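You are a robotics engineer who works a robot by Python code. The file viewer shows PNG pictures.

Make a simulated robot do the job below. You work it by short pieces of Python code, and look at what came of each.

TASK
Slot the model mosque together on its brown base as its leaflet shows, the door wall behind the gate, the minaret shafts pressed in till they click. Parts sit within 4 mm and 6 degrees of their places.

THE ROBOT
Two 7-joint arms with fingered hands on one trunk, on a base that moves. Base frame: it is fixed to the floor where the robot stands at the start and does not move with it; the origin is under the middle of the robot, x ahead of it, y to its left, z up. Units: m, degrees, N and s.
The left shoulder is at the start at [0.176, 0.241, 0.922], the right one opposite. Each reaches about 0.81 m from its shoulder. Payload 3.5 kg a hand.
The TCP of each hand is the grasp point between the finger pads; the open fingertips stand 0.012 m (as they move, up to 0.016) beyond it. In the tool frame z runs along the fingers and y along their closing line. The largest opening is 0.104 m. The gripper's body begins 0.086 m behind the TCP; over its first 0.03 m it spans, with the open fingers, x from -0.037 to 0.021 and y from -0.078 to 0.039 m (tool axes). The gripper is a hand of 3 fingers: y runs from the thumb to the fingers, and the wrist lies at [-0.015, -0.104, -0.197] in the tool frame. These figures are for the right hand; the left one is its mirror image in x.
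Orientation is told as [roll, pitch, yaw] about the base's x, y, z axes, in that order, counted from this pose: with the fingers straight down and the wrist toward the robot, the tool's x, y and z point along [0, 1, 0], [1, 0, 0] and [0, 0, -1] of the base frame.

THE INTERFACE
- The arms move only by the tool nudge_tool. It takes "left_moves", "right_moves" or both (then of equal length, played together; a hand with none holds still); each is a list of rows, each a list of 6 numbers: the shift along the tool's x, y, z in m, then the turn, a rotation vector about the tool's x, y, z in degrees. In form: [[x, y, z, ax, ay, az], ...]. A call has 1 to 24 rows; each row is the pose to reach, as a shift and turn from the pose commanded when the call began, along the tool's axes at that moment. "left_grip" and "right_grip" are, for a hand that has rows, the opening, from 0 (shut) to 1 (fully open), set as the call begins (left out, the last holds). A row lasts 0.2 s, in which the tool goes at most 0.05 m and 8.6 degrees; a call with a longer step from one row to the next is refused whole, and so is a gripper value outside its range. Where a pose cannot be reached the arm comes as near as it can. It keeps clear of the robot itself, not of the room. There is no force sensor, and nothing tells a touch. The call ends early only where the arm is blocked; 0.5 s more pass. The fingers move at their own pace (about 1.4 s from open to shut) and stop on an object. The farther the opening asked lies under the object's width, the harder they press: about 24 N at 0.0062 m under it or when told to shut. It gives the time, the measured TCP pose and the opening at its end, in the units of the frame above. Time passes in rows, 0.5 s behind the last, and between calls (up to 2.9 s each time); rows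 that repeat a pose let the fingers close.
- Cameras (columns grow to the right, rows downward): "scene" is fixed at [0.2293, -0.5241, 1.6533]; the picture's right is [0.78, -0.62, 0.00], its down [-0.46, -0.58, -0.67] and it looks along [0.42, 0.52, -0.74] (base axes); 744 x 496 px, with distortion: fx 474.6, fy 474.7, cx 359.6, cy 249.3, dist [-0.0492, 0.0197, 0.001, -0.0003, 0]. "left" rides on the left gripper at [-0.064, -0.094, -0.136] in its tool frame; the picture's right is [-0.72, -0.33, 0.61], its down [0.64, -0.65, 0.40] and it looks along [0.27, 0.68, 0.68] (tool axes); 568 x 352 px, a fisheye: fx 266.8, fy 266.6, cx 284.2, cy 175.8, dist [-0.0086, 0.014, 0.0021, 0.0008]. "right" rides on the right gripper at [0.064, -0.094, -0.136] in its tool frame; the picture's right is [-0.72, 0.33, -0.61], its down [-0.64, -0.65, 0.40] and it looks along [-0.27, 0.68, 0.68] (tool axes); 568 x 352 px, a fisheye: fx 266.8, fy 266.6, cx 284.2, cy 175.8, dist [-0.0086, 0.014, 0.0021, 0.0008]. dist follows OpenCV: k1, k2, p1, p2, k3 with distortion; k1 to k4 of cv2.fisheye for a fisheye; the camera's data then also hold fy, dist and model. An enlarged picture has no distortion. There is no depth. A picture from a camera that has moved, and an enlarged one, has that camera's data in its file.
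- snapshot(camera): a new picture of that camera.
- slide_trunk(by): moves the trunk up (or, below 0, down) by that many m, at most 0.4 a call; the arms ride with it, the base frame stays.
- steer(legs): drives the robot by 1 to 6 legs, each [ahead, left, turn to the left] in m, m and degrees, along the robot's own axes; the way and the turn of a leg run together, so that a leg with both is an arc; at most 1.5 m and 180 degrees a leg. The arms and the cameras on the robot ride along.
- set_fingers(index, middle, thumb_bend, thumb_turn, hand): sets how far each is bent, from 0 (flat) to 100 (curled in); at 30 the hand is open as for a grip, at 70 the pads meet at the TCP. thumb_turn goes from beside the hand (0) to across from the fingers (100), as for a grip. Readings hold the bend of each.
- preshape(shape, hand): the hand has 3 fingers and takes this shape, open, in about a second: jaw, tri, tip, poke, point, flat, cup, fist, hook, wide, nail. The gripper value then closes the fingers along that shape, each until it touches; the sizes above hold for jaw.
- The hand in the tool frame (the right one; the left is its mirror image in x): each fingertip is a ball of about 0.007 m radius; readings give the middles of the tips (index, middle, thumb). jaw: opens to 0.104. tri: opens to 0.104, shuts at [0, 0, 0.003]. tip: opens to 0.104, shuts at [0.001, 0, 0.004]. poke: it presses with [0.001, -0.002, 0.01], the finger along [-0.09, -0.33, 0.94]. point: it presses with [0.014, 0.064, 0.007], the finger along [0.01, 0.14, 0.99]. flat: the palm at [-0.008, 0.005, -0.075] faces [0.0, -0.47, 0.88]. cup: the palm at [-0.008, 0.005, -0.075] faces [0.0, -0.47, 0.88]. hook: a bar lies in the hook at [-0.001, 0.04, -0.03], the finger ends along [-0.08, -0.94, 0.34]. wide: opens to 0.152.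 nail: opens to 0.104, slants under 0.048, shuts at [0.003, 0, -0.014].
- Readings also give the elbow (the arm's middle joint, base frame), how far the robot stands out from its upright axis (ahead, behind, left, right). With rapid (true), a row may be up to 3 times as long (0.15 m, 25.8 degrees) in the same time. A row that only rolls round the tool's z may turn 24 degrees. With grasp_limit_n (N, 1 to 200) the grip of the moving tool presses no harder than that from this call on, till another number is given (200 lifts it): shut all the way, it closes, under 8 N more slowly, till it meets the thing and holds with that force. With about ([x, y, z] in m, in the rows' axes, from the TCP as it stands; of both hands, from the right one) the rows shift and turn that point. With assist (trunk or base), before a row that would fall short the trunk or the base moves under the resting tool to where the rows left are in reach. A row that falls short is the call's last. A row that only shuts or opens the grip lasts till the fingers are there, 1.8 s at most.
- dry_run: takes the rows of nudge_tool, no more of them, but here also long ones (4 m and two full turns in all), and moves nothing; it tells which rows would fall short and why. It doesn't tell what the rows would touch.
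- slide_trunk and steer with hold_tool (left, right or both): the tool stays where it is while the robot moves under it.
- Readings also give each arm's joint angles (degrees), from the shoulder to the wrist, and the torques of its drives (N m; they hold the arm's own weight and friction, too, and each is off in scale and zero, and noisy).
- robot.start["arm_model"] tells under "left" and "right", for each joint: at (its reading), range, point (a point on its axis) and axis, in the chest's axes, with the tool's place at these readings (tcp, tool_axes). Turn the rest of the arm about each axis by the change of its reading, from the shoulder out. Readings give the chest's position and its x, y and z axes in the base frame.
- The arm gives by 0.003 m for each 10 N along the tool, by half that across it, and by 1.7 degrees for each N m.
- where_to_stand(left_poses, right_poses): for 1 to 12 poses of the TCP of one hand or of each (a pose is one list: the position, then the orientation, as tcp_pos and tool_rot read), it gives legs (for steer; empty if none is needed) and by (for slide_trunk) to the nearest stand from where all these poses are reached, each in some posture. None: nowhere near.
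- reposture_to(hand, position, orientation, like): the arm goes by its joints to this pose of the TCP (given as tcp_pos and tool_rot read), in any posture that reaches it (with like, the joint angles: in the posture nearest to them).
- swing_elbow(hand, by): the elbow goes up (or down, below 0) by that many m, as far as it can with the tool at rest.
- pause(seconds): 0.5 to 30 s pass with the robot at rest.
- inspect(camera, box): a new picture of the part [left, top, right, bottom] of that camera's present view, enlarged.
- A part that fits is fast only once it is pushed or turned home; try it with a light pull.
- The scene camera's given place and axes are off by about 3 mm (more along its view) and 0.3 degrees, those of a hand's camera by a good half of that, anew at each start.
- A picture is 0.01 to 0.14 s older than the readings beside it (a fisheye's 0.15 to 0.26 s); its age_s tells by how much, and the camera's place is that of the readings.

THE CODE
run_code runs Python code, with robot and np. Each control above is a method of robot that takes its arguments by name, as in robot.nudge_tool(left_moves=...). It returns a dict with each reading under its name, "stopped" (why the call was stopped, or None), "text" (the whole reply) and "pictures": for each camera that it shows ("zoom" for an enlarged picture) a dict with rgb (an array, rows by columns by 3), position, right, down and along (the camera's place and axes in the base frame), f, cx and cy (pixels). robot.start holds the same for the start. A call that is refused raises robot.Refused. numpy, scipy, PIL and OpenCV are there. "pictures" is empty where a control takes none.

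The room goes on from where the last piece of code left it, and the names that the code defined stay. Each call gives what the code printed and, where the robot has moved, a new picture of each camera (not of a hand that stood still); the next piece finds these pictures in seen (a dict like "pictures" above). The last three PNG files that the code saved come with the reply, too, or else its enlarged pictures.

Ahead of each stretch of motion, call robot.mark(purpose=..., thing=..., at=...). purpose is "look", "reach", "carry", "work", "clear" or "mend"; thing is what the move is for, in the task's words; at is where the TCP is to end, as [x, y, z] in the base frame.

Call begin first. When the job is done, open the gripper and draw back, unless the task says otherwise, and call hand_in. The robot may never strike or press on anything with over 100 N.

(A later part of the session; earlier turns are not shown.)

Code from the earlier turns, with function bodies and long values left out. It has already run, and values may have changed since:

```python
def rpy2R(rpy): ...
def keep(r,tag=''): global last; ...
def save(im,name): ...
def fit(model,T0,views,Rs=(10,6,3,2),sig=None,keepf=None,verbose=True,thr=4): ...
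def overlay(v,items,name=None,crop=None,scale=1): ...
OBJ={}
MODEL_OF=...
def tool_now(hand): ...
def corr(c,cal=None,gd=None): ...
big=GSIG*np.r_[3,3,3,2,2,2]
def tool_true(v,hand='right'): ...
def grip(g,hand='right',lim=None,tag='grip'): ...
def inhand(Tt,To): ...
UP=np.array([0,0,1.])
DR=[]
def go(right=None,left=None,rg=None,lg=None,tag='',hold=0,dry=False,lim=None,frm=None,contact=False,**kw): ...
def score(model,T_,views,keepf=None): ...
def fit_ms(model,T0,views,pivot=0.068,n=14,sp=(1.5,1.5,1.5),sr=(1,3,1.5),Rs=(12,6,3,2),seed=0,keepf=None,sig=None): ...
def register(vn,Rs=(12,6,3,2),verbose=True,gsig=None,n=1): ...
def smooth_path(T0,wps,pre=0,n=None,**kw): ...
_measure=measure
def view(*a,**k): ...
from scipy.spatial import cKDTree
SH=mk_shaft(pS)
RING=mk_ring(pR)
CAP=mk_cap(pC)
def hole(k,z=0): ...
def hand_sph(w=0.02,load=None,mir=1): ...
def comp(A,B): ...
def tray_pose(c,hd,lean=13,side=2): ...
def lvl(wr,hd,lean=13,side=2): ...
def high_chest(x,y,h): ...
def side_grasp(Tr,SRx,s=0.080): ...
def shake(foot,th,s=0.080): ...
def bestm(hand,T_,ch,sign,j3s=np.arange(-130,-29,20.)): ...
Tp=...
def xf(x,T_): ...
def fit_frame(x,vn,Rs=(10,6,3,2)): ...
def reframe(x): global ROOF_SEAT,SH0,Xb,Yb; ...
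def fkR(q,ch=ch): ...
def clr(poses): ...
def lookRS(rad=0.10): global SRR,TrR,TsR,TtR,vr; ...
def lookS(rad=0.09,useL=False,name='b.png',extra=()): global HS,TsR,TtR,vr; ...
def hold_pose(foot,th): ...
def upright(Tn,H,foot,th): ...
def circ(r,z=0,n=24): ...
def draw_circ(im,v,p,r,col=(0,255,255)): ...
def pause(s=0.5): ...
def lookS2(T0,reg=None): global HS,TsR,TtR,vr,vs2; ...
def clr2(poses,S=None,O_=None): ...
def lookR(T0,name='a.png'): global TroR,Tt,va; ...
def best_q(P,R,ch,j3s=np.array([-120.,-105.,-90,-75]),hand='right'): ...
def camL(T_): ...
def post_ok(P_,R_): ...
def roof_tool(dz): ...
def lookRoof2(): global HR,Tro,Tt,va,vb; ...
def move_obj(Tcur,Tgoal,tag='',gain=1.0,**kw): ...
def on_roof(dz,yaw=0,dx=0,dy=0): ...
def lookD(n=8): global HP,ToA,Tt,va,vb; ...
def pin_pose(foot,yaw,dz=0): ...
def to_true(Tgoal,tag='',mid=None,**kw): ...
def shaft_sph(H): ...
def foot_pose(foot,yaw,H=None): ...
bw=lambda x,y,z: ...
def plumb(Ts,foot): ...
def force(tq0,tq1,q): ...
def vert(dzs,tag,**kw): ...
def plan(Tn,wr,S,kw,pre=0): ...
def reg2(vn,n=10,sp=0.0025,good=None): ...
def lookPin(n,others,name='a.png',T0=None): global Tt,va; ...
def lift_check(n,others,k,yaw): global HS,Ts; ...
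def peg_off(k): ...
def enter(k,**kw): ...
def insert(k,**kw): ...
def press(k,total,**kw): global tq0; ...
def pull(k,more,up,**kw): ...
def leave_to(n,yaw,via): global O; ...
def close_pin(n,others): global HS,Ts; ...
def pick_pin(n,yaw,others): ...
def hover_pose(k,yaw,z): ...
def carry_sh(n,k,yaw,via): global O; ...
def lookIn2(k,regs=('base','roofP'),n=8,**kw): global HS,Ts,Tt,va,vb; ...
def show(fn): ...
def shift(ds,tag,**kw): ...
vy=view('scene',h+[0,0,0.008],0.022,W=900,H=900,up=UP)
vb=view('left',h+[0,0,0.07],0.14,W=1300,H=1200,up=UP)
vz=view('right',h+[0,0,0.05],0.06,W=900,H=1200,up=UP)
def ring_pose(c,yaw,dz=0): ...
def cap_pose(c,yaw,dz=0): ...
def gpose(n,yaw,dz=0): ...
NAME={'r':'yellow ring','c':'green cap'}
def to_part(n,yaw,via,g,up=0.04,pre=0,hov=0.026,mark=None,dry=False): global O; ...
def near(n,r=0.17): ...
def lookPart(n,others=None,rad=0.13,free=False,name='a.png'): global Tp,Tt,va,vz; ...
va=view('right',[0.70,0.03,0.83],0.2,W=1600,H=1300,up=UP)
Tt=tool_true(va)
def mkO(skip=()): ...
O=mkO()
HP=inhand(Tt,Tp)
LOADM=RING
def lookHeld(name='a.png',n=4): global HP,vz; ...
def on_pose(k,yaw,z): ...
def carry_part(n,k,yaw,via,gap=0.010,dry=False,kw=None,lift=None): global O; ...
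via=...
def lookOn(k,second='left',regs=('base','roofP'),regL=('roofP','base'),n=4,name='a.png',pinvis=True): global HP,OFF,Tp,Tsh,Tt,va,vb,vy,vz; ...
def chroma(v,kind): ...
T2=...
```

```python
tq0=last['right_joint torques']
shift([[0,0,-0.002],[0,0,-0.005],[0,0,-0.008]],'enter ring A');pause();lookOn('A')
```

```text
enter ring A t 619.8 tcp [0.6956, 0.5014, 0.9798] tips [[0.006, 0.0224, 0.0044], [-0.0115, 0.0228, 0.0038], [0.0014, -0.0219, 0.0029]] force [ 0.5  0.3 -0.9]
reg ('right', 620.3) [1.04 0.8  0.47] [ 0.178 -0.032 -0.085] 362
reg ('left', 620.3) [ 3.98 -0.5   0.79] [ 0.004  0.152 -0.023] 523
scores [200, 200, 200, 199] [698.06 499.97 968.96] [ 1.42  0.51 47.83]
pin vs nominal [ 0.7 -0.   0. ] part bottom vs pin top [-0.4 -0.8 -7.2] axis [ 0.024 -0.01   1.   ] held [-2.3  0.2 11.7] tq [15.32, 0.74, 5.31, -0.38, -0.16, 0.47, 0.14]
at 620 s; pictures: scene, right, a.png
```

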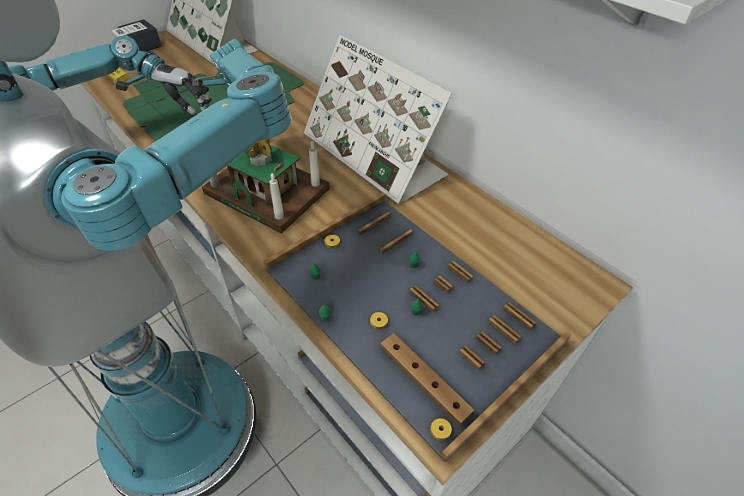

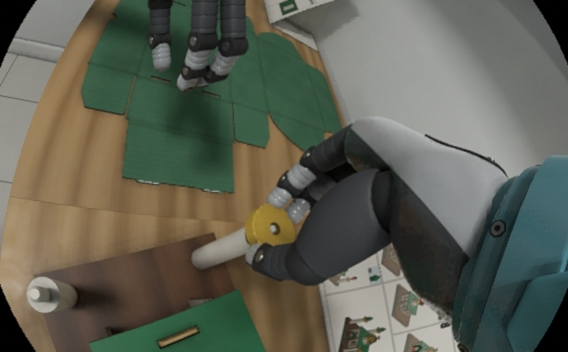

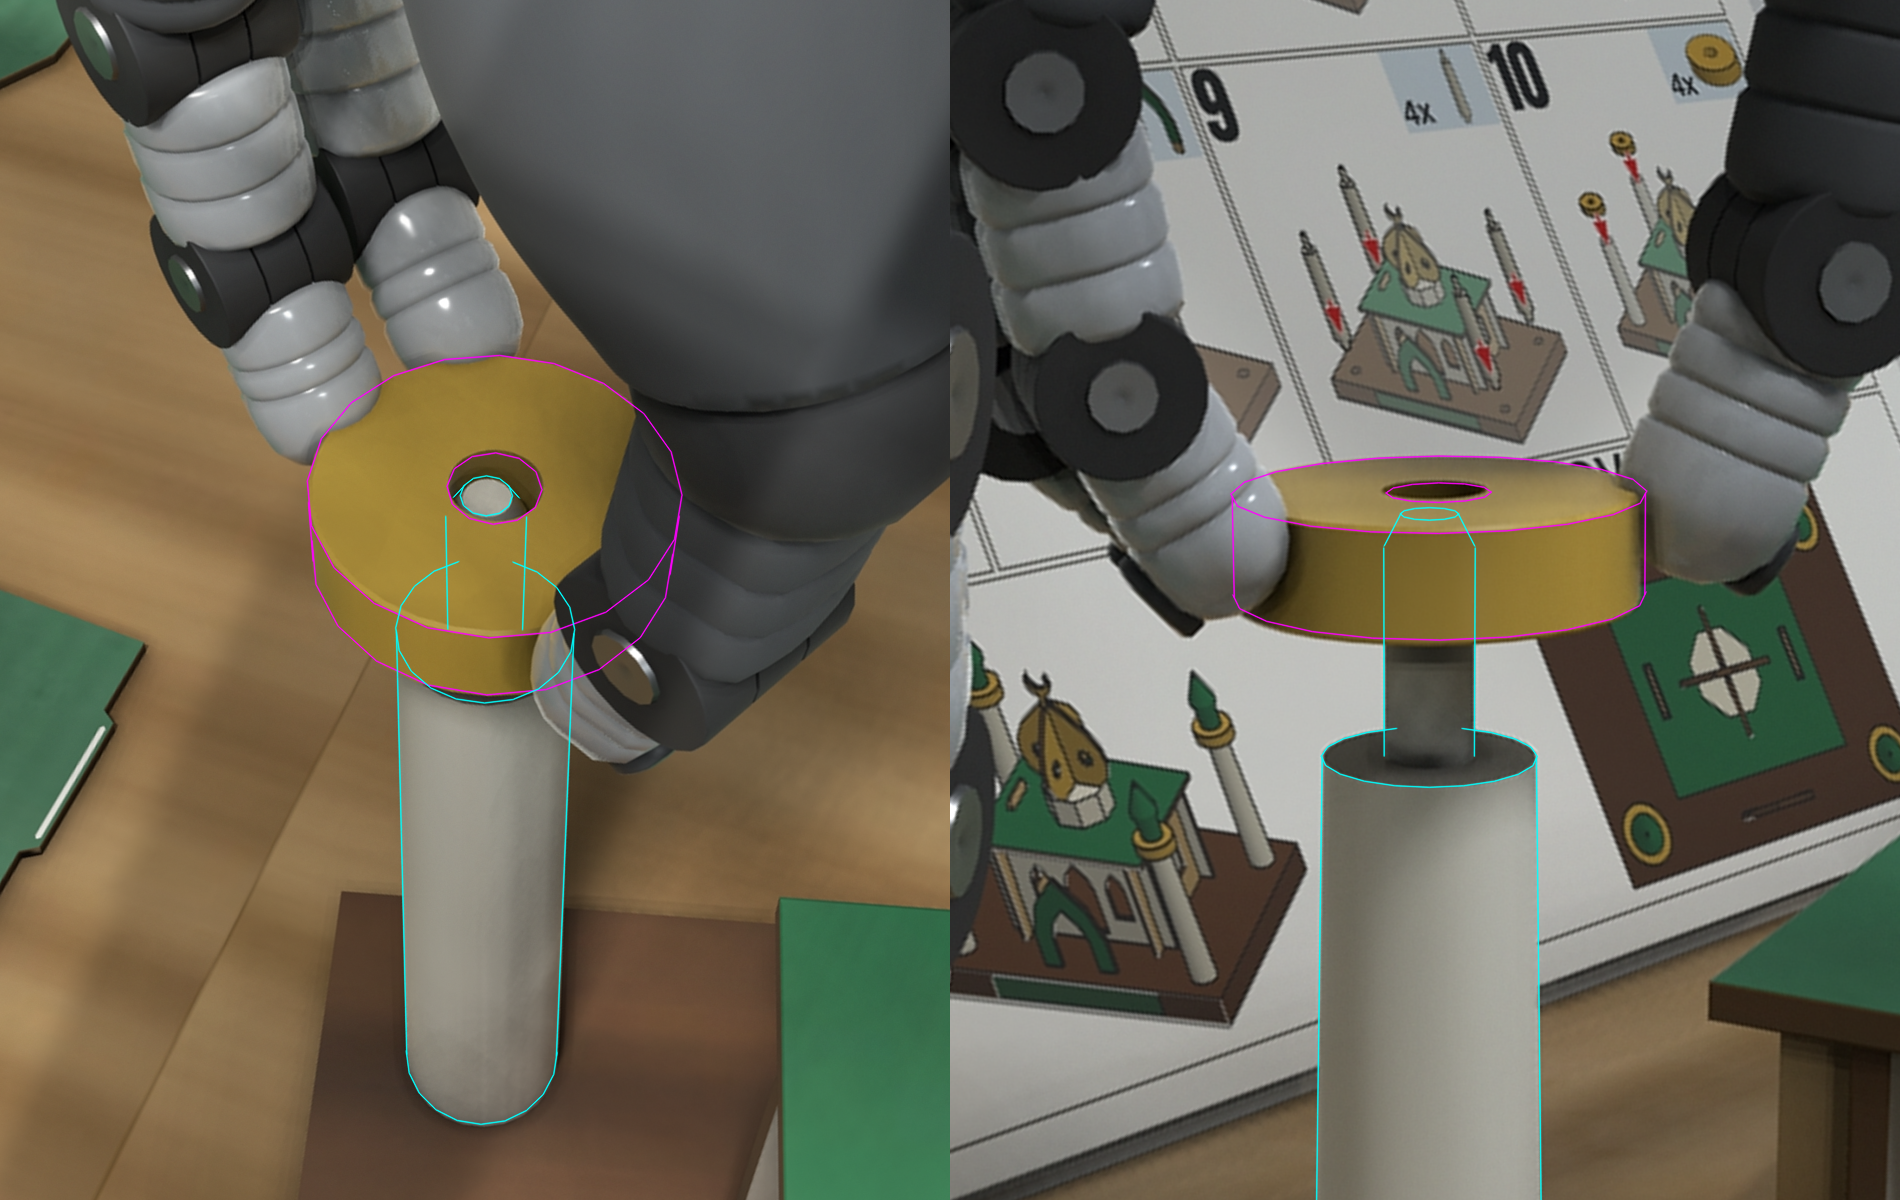

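```python
shift([[0.0001,0.0003,-0.004],[0.0002,0.0005,-0.009],[0.0002,0.0005,-0.013],[0.0002,0.0005,-0.0147]],'seat ring A')
robot.mark(purpose='clear',thing='yellow ring',at=[float(x) for x in tool_now('right')[0]+[0,0,0.05]])
grip(0.48);lookOn('A')
```

```text
seat ring A t 622.1 tcp [0.6957, 0.5014, 0.9668] tips [[0.006, 0.0224, 0.0044], [-0.0115, 0.0228, 0.0038], [0.0008, -0.0222, 0.0025]] force [ 1.2 -0.2 -2.5]
t 623.5 w 0.0488 [51.0, 51.0, 52.0, 100.0] [[0.0062, 0.032, 0.0039], [-0.0108, 0.0318, 0.0038], [0.0006, -0.0319, 0.0032]] [0.6967, 0.5008, 0.9655] [-0.1, -0.3, 55.0]
reg ('right', 623.5) [-0.27 -0.84 -0.51] [0.136 0.044 0.015] 381
reg ('left', 623.5) [ 3.97 -0.61  0.8 ] [ 0.02   0.154 -0.019] 511
scores [251, 251, 251, 251] [698.34 499.85 954.97] [-0.37 -0.05 47.86]
pin vs nominal [ 0.7 -0.1 -0.1] part bottom vs pin top [ -0.2  -0.9 -21.1] axis [-0.005  0.004  1.   ] held [-1.7 -0.5  9.8] tq [15.41, -0.27, 5.49, -0.14, -0.17, 0.49, 0.17]
at 624 s; pictures: scene, right, a.png
```

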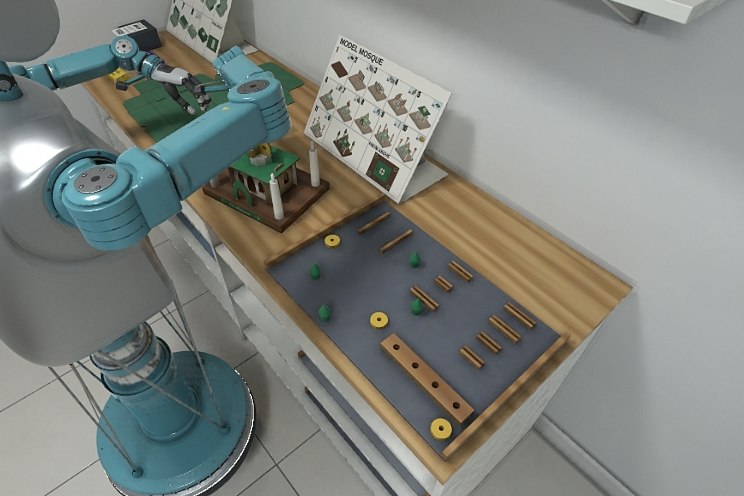

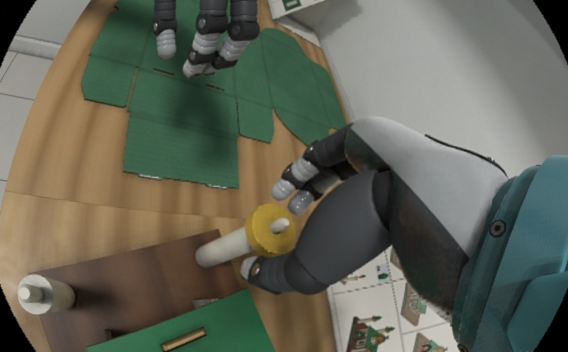

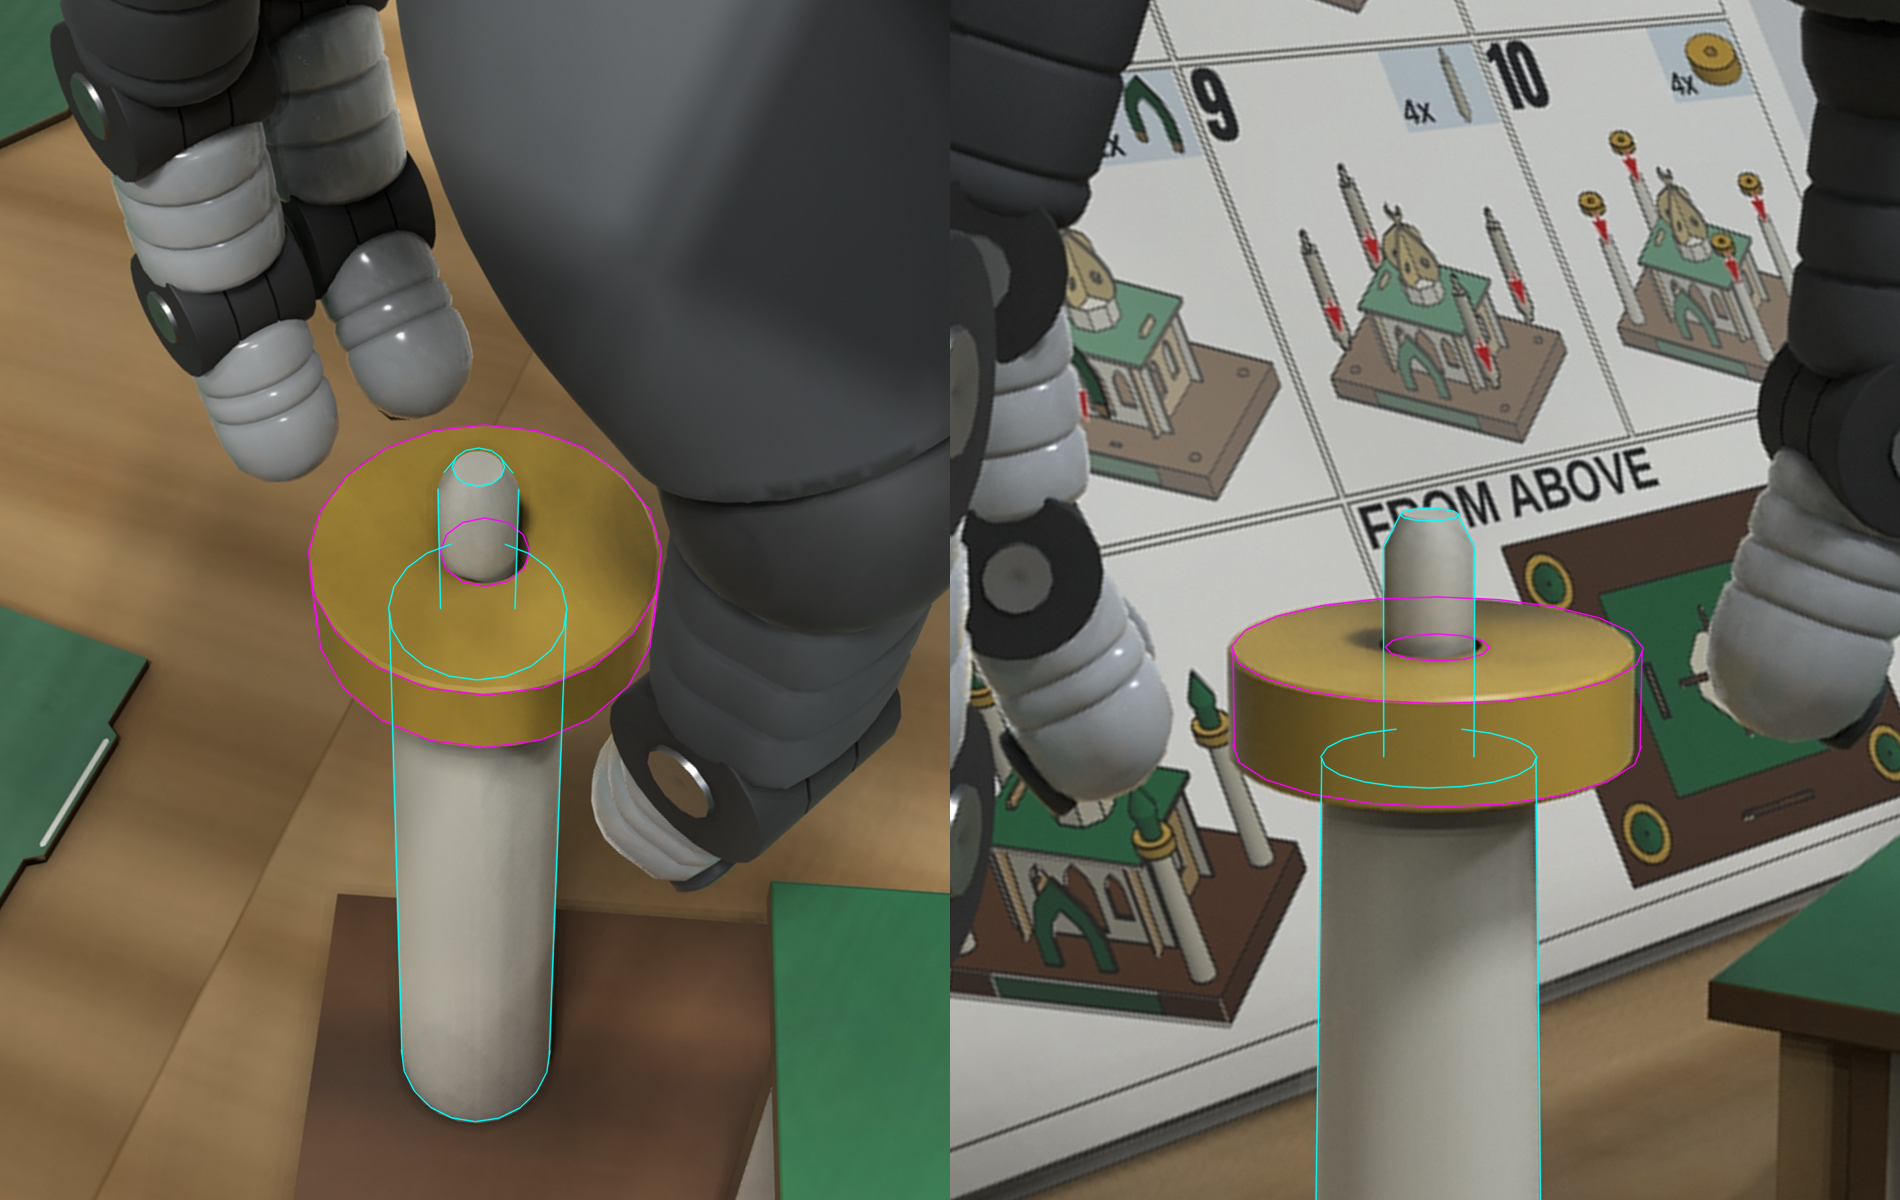

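```python
def placed(kind,k):
    z=0.11 if kind=='rg' else 0.12
    OBJ[kind+k]=(hole(k,0)+[0,0,z],np.eye(3));MODEL_OF[kind+k]=RING if kind=='rg' else CAP
placed('rg','A')
_mkO3=mkO
def mkO(skip=()):
    keep_={k:OBJ.pop(k) for k in list(OBJ) if len(k)==3 and k[:2] in('rg','cp') and k[2] in 'ABCD'}
    try: O_=_mkO3(skip)
    finally: OBJ.update(keep_)
    a=np.arange(20)*np.pi/10
    for k,T_ in keep_.items():
        prof=[(0,.018),(.005,.018),(.01,.018),(.01,.012)] if k[0]=='r' else [(0.002,.0094),(0.008,.0094),(.014,.0094),(.0205,.0122),(.026,.01),(.032,.007),(.04,.004),(.047,.001)]
        O_[k]=cKDTree(T_[0]+np.array([[r*np.cos(t),r*np.sin(t),z] for z,r in prof for t in a]))
    return O_
KG=dict(vmax=0.048,blend=0.04,acc=0.014,wmax=7)
def to_part(n,yaw,via,g,up=0.045,pre=0,hov=0.022,dry=False,back=(0,0.008,0.045)):
    global O
    Tn=tool_now('right');H_=gpose(n,yaw,hov)
    wr=[(Tn[0]+[0,0,up],Tn[1],0.03)]+via+[(H_[0]+back,H_[1]),(H_[0],H_[1],0.02)]
    O=mkO();S_=hand_sph(g*0.1+0.003);p=plan(Tn,wr,S_,KG,pre=pre)
    cl=clr2(smooth_path(Tn,wr,n=90,**KG),S_)
    if min(v[0] for v in cl.values())<3 or len(p)>24 or dry: print('not run',{k:v for k,v in cl.items() if v[0]<15});return False
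    robot.mark(purpose='reach',thing=NAME[n[0]],at=[float(x) for x in gpose(n,yaw)[0]])
    DR.clear();r=go(right=wr,frm=Tn,rg=g if abs(last['right_width']-0.1*g)>0.004 else None,tag='to '+n,pre=pre,**KG)
    if r is None: return False
    pause();return True
via=[(np.array([0.735,0.40,1.04]),rpy2R([0,0,48])),(np.array([0.715,0.22,1.03]),rpy2R([0,0,28]))]
if to_part('rg0',8,via,0.48,back=(0.005,0.004,0.05)): lookPart('rg0',others=['rg0','cp2','cp0','base'],rad=0.17)
```

```text
rows 16 {'house': (35, 0), 'dome': (22, 24), 'rg0': (17, 89), 'rim': (20, 89), 'roof': (35, 0), 'shA': (17, 0), 'bars': (30, 89), 'rgA': (6, 0)} q end [89, 61, -114, 121, 29, -57, 86] margin 20 j6max -47 err 0.1 acc 23
right t 627.2 rows 16 at [672.  107.1 861.4] [ 0.12 -0.04  8.36] err [ 0.3 -0.8  0.1] [ 0.12 -0.02  0.36] w 0.0488 q [89.5, 61.6, -113.5, 121.5, 29.1, -57.2, 85.8] tq [10.14, 1.11, 4.96, 1.49, -0.4, 0.08, 0.12]
reg ('right', 627.7) [ 1.3  -0.25 -1.52] [ 0.047 -0.04   0.089] 238
scores [174, 174, 174, 174, 174, 174] [673.38 105.82 826.79] [ 0.    0.   -1.35]
in tool [-1.3 -0.3 33. ] off [ 1.4  0.  -1.5] axis [ 0. -0.  1.] tool [673.4 107.1 859.8] [ 0.15 -0.09  8.44]
at 628 s; pictures: scene, right, a.png
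```

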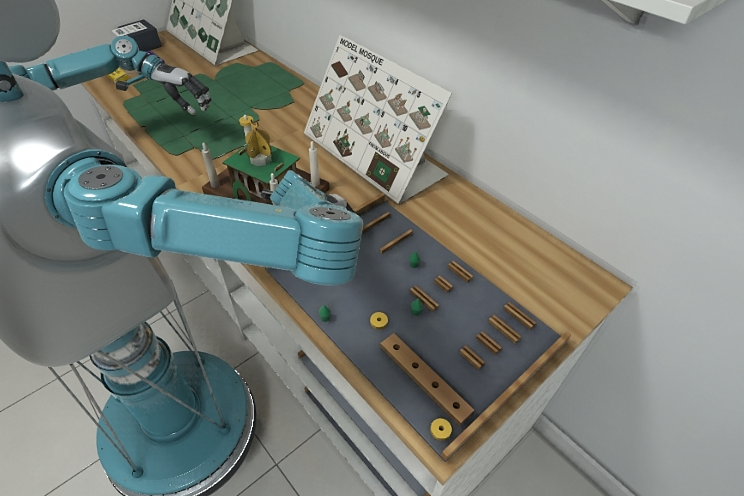

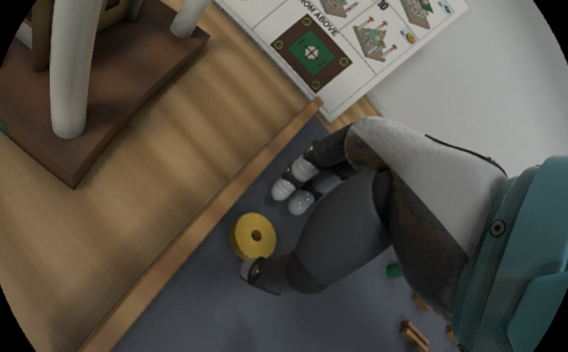

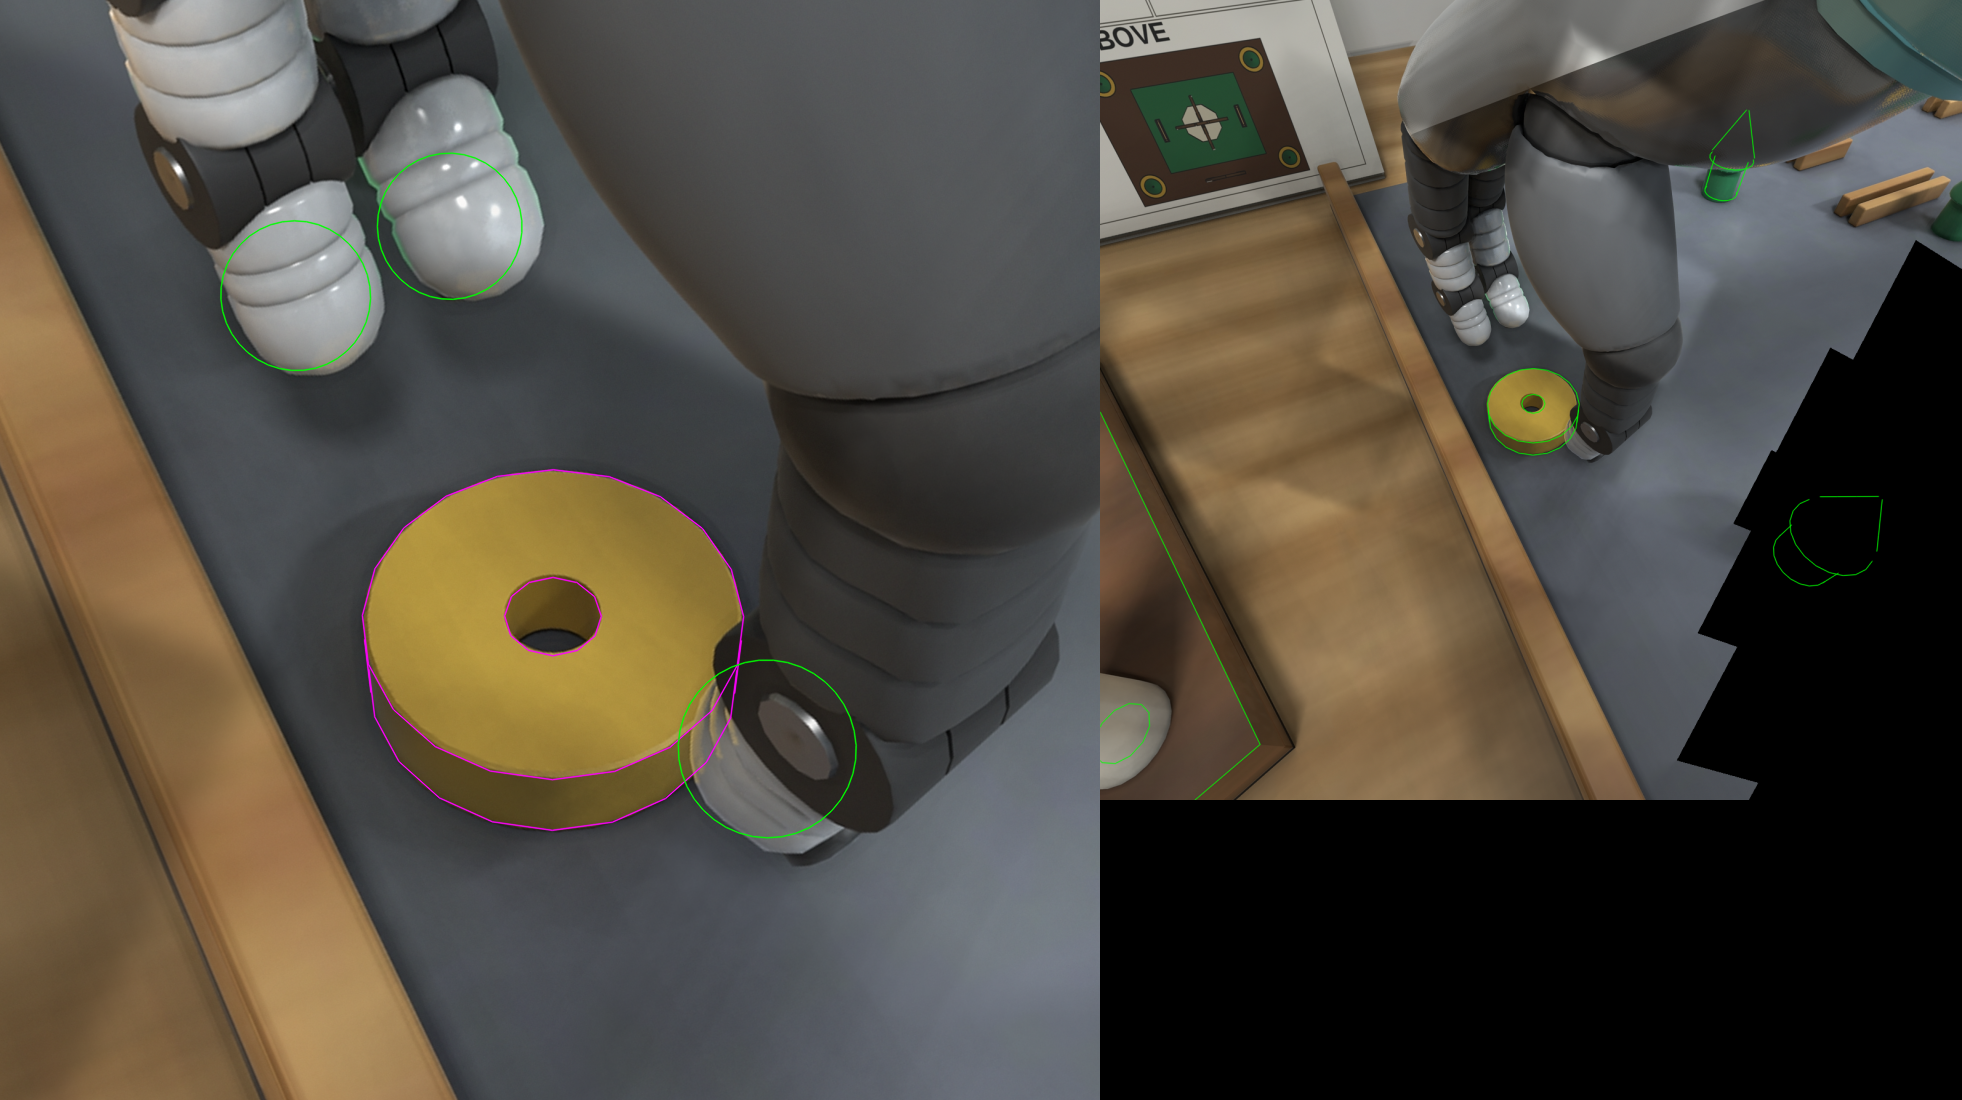

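```python
def pick_ring(n,yaw,others,dz=0.0003):
    global tq0,HP,LOADM
    tq0=last['right_joint torques'];G_=ring_pose(Tp[0],yaw,dz)
    to_true(G_,'down '+n,mid=[(G_[0]+[0,0,0.011],G_[1])],vmax=0.008,acc=0.004);pause()
    print('force',force(tq0,last['right_joint torques'],last['right_joint angles']))
    lookPart(n,others=others,rad=0.16);d=Tt[1].T@(Tp[0]-Tt[0])-np.array([-0.0022,-0.0003,0.0106]);print('trim',np.round(d*1000,1))
    if np.abs(d).max()>0.004: print('too far off');return False
    d=d*[0.7,0.7,1];d[2]=max(d[2],0)
    r=keep(robot.nudge_tool(right_moves=[[float(x) for x in d]+[0,0,0]]*5,right_grip=0.24,grasp_limit_n=3.5),'grip ring')
    pause();print('force',force(tq0,last['right_joint torques'],last['right_joint angles']),last['right_fingertips'],last['right_width'])
    lookPart(n,others=[k for k in others if k!=n],rad=0.16,free=True);HP=inhand(Tt,Tp);LOADM=RING;return True
pick_ring('rg0',8,['rg0','cp0','base'])
```

```text
right t 628.7 rows 4 at [673.8 106.9 840.1] [-0.3   0.29  7.93] err [ 2.2 -1.   0.5] [-0.3   0.21  0.02] w 0.0488 q [87.7, 59.3, -115.4, 118.7, 26.2, -56.2, 88.9] tq [9.04, 1.14, 4.5, 1.21, -0.38, 0.1, 0.16]
force [-1.1 -1.1 -0.6]
reg ('right', 629.2) [-0.84  0.48 -1.87] [-0.02  -0.016  0.019] 130
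scores [206, 206, 206, 206, 206, 206] [672.51 105.47 827.4 ] [-0.    0.   -1.35]
in tool [-1.8 -0.8 10.9] off [ 0.6 -0.3 -0.9] axis [0. 0. 1.] tool [673.1 107.4 838.2] [-0.29  0.21  7.97]
trim [ 0.4 -0.5  0.3]
force [ 0.1 -0.4 -1.6] [[0.0062, 0.0221, 0.004], [-0.0105, 0.0236, 0.0039], [0.0013, -0.0205, 0.0029]] 0.0299
reg ('right', 631.8) [-0.42 -0.12  0.04] [ 0.001 -0.006  0.02 ] 83
scores [52, 50, 50, 49, 47, 42] [679.13  99.98 822.6 ] [-10.3    1.16  -1.46]
in tool [-7.6  4.7 17.3] off [ 7.2 -5.8 -5.7] axis [0.024 0.178 0.984] tool [673.5 106.9 839.9] [-0.29  0.29  7.96]
at 632 s; pictures: scene, right, a.png
```

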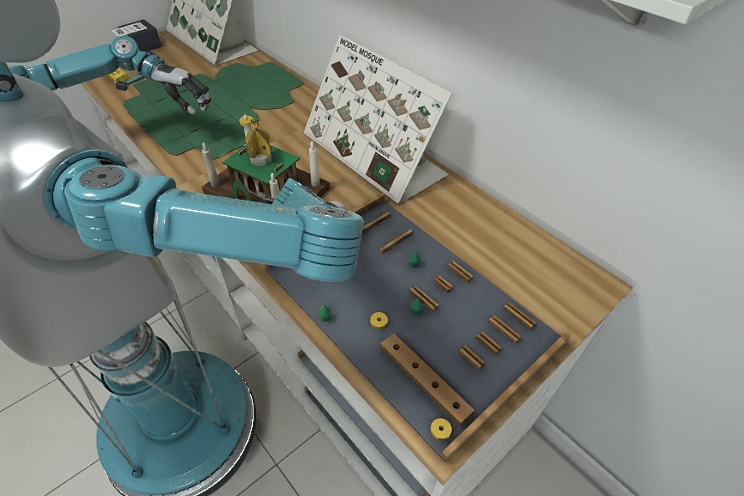

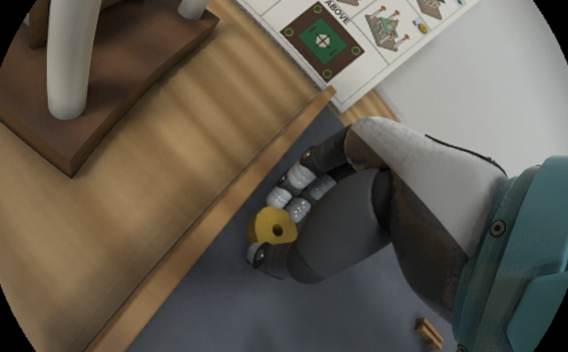

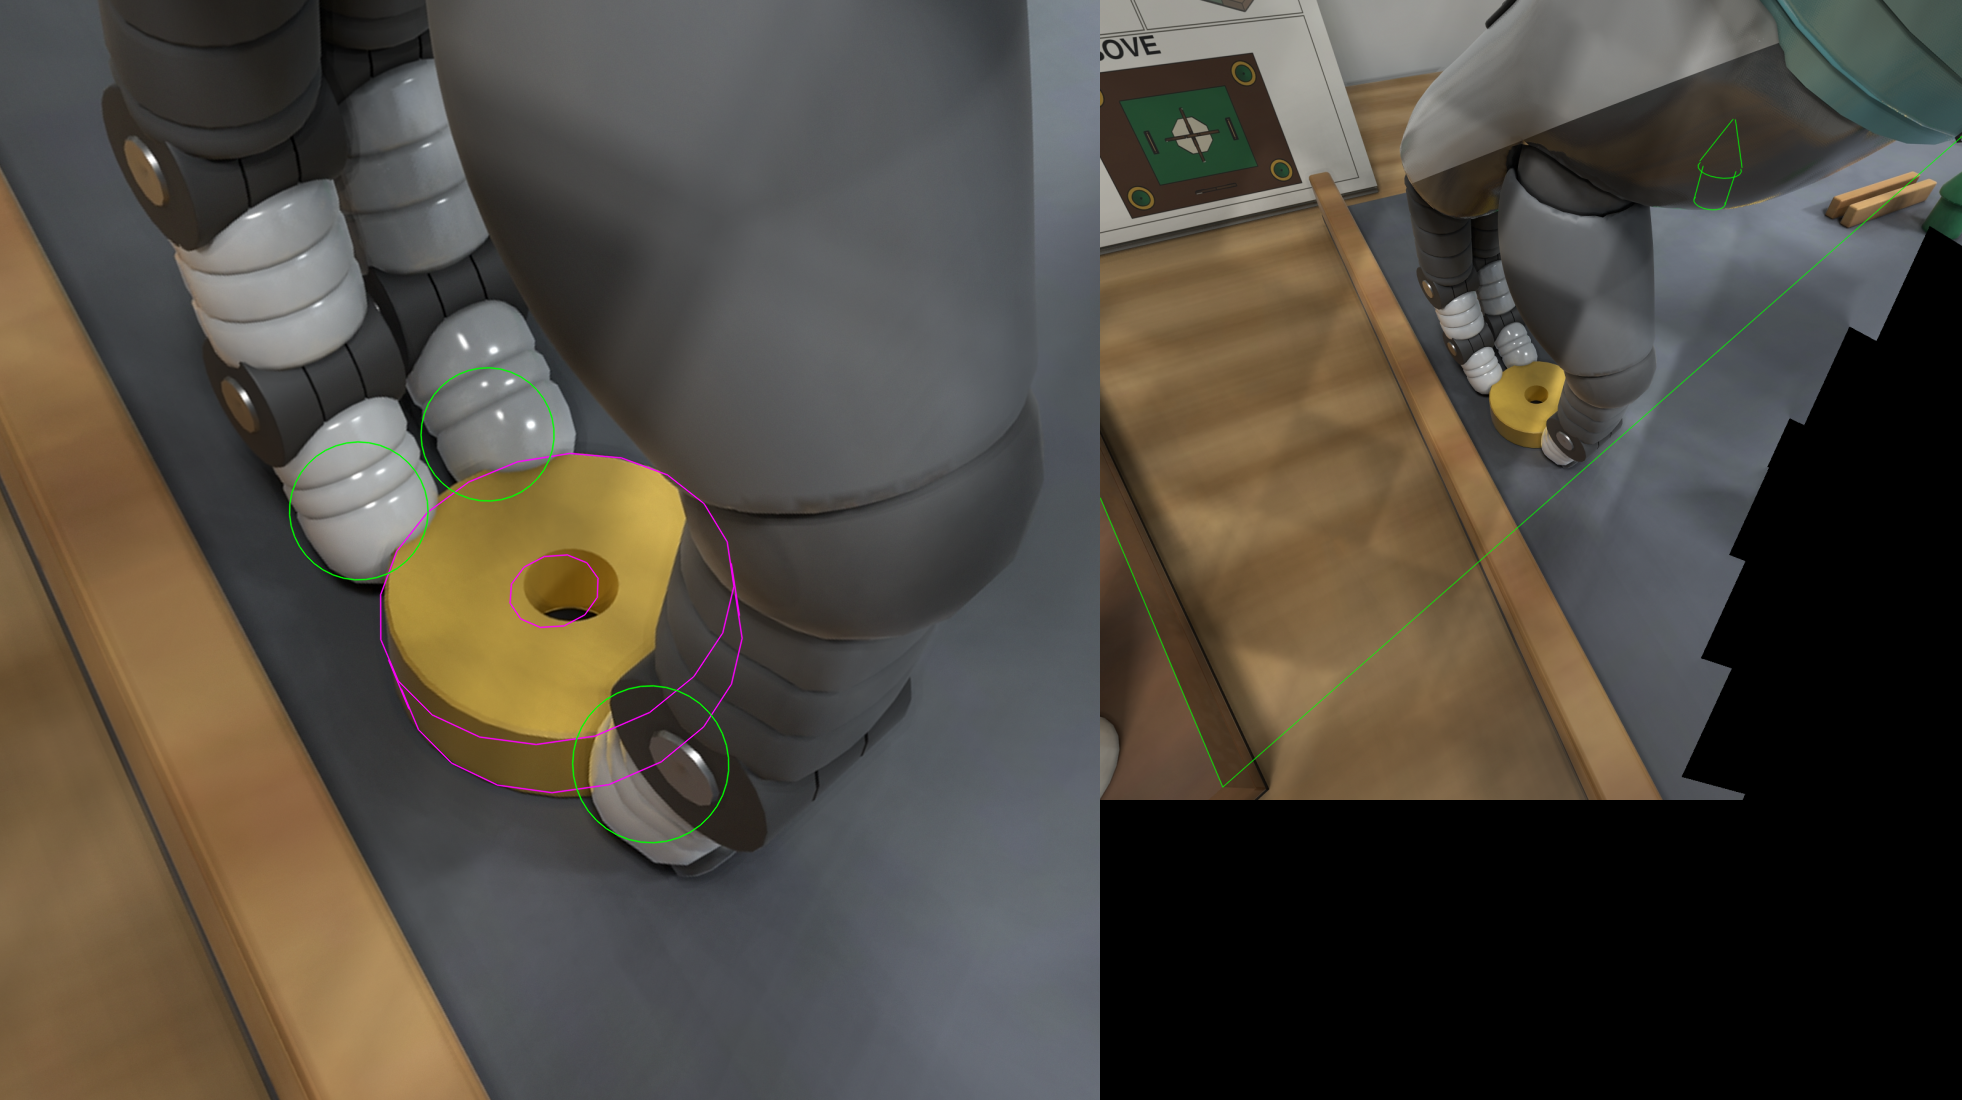

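```python
def held0(x,y,z): return (np.array([x,y,z])/1000,np.diag([1.,-1,-1]))
def lookHeld(name='a.png',n=4,z0=None,starts=((0,0),(-1.5,1.5),(1.5,-1.5),(-1.5,-1.5),(1.5,1.5))):
    global HP,vz
    Tn=tool_now('right');Te=comp(Tn,HP)
    vz=view('right',Te[0]+[0,0,0.012],0.045,W=1000,H=1000,up=UP);vz['occ']=False;Tq=tool_true(vz);vc=chroma(vz,'y' if LOADM is RING else 'g');out=[]
    for dx,dy in starts:
        T_=fit(LOADM,comp(Tq,(HP[0]+[dx/1000,dy/1000,0],HP[1])),[vz,vc],Rs=(20,10,5,3,2),sig=(3,3,0.7,2,2,0.01),verbose=False)
        T_=fit(LOADM,T_,[vz,vc],Rs=(5,3,2),sig=(2,2,2,4,4,0.01),verbose=False);out.append((score(LOADM,T_,[vz,vc]),T_))
    out.sort(key=lambda t:-t[0]);T_=out[0][1]
    HP=inhand(Tq,T_);print('scores',[round(o[0]) for o in out],'held',np.round(HP[0]*1000,1),'axis',np.round(HP[1][:,2],3),last['right_fingertips'])
    save(overlay(vz,[(LOADM,T_,(255,0,255))]),name)
HP=held0(-3,0.5,10.5);lookHeld()
```

```text
scores [179, 179, 179, 91, 84] held [-4.3 -0.3 10.6] axis [-0.004  0.002 -1.   ] [[0.0062, 0.0221, 0.004], [-0.0105, 0.0236, 0.0039], [0.0013, -0.0205, 0.0029]]
at 632 s; pictures: a.png
```

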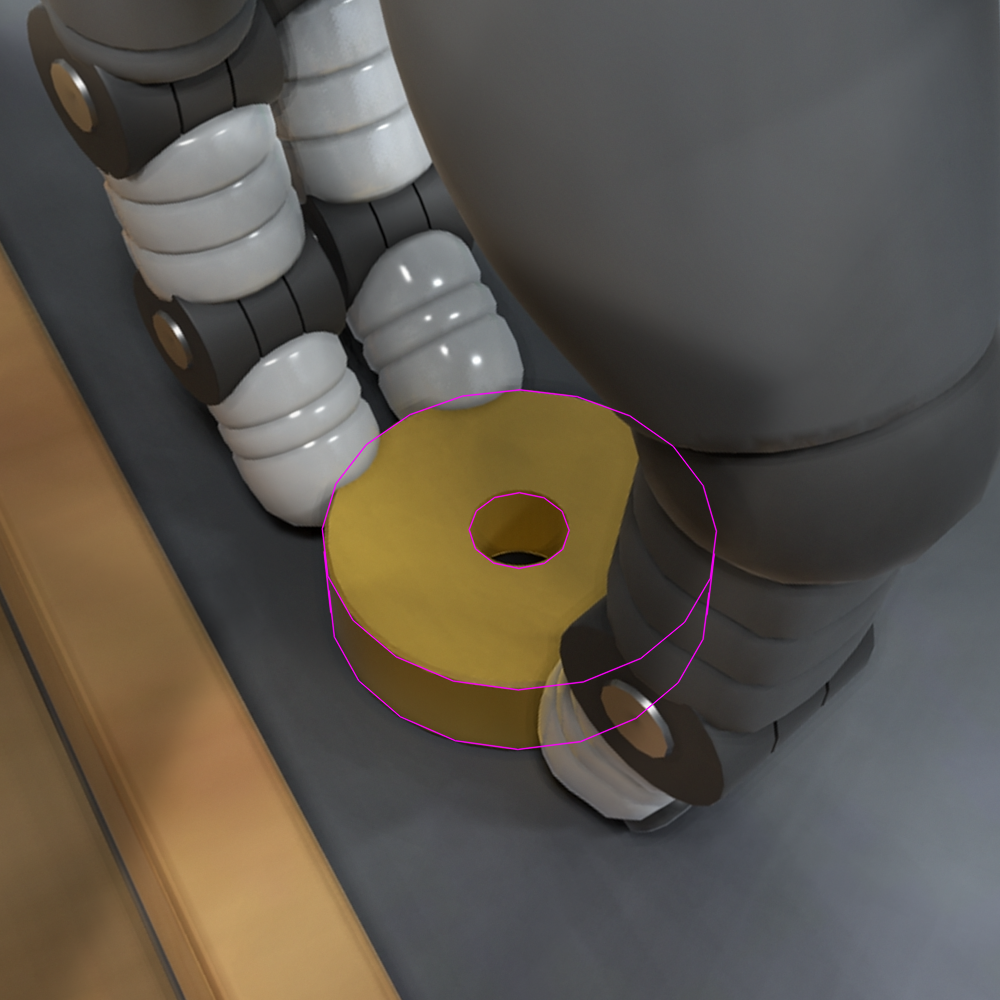

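```python
pause(1.5);lookHeld(starts=((0,0),(-1,0)));print(last['right_width'],last['right_bend'])
```

```text
scores [176, 176] held [-4.3 -0.9  9.9] axis [-0.006  0.002 -1.   ] [[0.0059, 0.0212, 0.0032], [-0.0105, 0.0236, 0.0039], [-0.0005, -0.0201, 0.0028]]
0.0303 [60.0, 58.0, 59.0, 100.0]
at 633 s; pictures: scene, a.png
```

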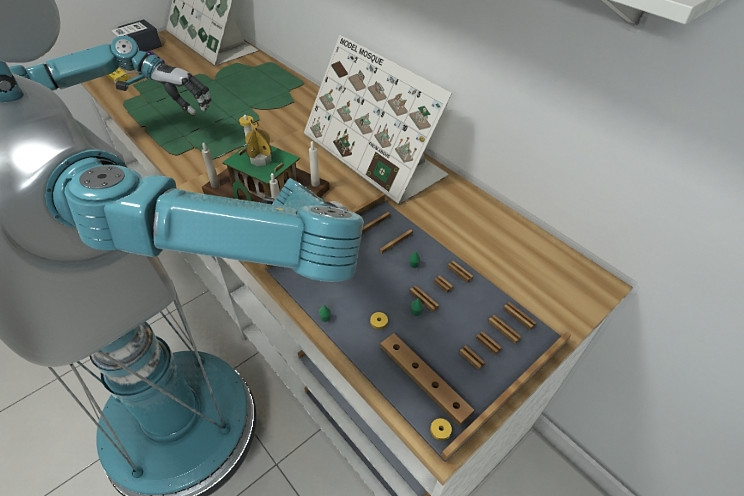

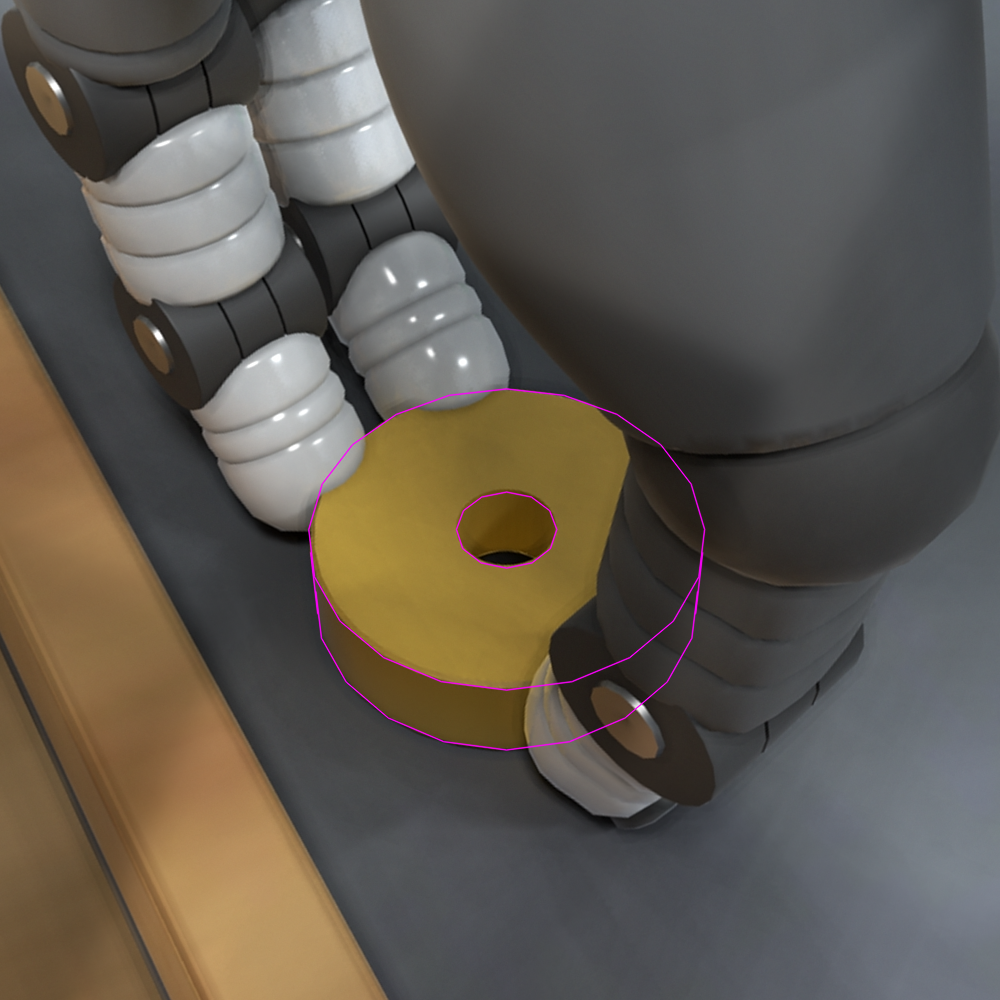

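```python
robot.mark(purpose='carry',thing='yellow ring',at=[float(x) for x in hole('D',0)+[0,0,0.121]])
vert([0.003,0.011,0.022,0.032],'lift rg0');pause();lookHeld(starts=((0,0),(-1.2,0),(1.2,0)))
via=[(np.array([0.645,0.12,0.96]),rpy2R([0,0,18])),(np.array([0.585,0.21,1.03]),rpy2R([0,0,36])),(np.array([0.55,0.36,1.035]),rpy2R([0,0,58]))]
carry_part('rg0','D',65,via,dry=True)
```

```text
lift rg0 t 634.5 tcp [0.67, 0.1081, 0.8716] tips [[0.0059, 0.0212, 0.0032], [-0.0105, 0.0236, 0.0039], [-0.0005, -0.0201, 0.0028]] force [-1.3 -1.   2.4]
scores [178, 178, 177] held [-4.1 -1.1  9.8] axis [-0.015  0.002 -1.   ] [[0.0059, 0.0212, 0.0032], [-0.0105, 0.0236, 0.0039], [-0.0005, -0.0201, 0.0028]]
rows 16 {'rim': (24, 0), 'shC': (39, 35), 'shD': (10, 89), 'bars': (44, 0)} q end [105, 10, -101, 108, 65, -53, 54] margin 4 j6max -53 err 0.1 acc 18
not run {}
at 635 s; pictures: scene, right, a.png
```

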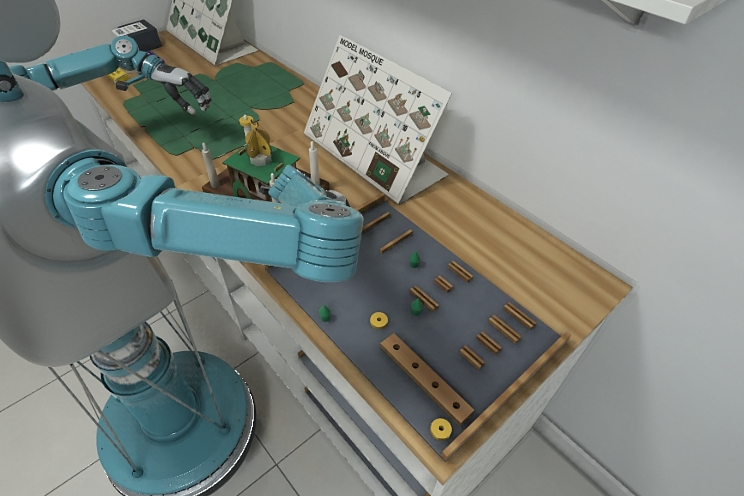

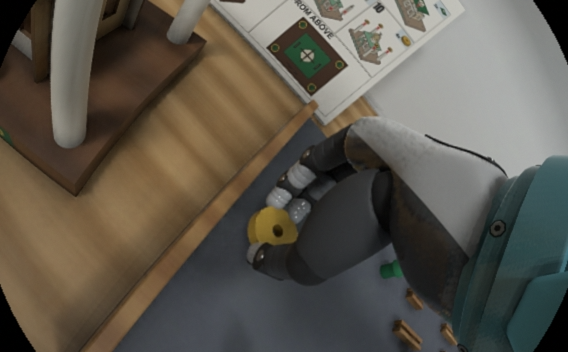

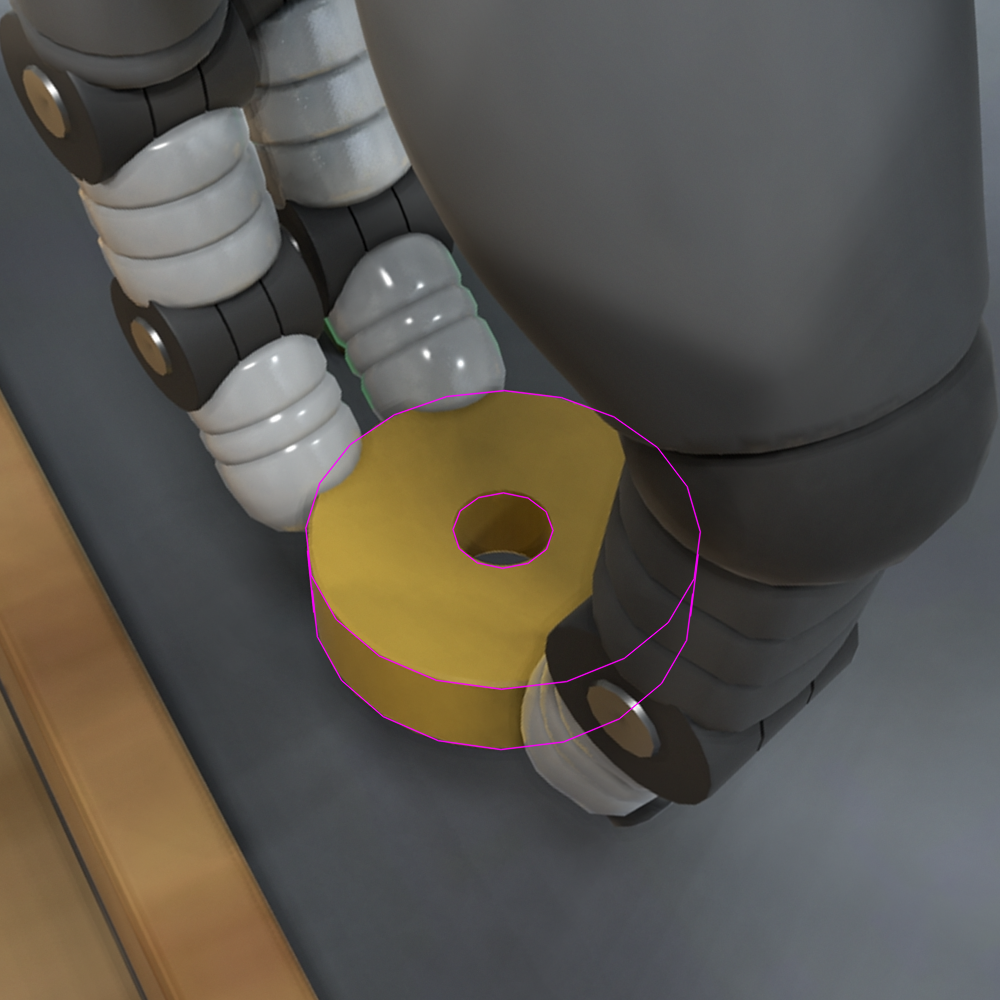

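```python
via=[(np.array([0.655,0.125,0.965]),rpy2R([0,0,24])),(np.array([0.605,0.23,1.035]),rpy2R([0,0,48])),(np.array([0.562,0.37,1.035]),rpy2R([0,0,63]))]
if carry_part('rg0','D',66,via): lookOn('D',regs=('base','roofP','gateP'))
```

```text
rows 17 {'dome': (41, 56), 'rim': (24, 0), 'shC': (35, 38), 'shD': (10, 89), 'bars': (44, 0)} q end [106, 10, -102, 108, 66, -51, 54] margin 11 j6max -51 err 0.2 acc 18
right t 638.9 rows 17 at [553.9 462.4 996.2] [-0.06 -0.2  65.64] err [1.1 1.4 0.3] [ 0.16 -0.14 -0.36] w 0.0308 q [106.0, 9.8, -102.6, 107.8, 65.0, -51.0, 54.3] tq [12.63, 0.81, 5.91, 0.12, -0.41, 0.34, 0.19]
reg ('right', 639.4) [ 0.64 -1.86 -2.15] [0.224 0.078 0.061] 448
reg ('left', 639.4) [ 3.42 -0.57  0.77] [0.015 0.1   0.008] 607
scores [168, 166, 166, 166] [557.72 458.69 984.11] [  0.28  -0.74 155.68]
pin vs nominal [ 0.3 -0.4  0. ] part bottom vs pin top [1.3 0.8 7.9] axis [ 0.014 -0.001  1.   ] held [-4.6 -0.6 10.2] tq [13.11, 1.55, 5.81, -0.19, -0.31, 0.36, 0.12]
at 639 s; pictures: scene, right, a.png
```

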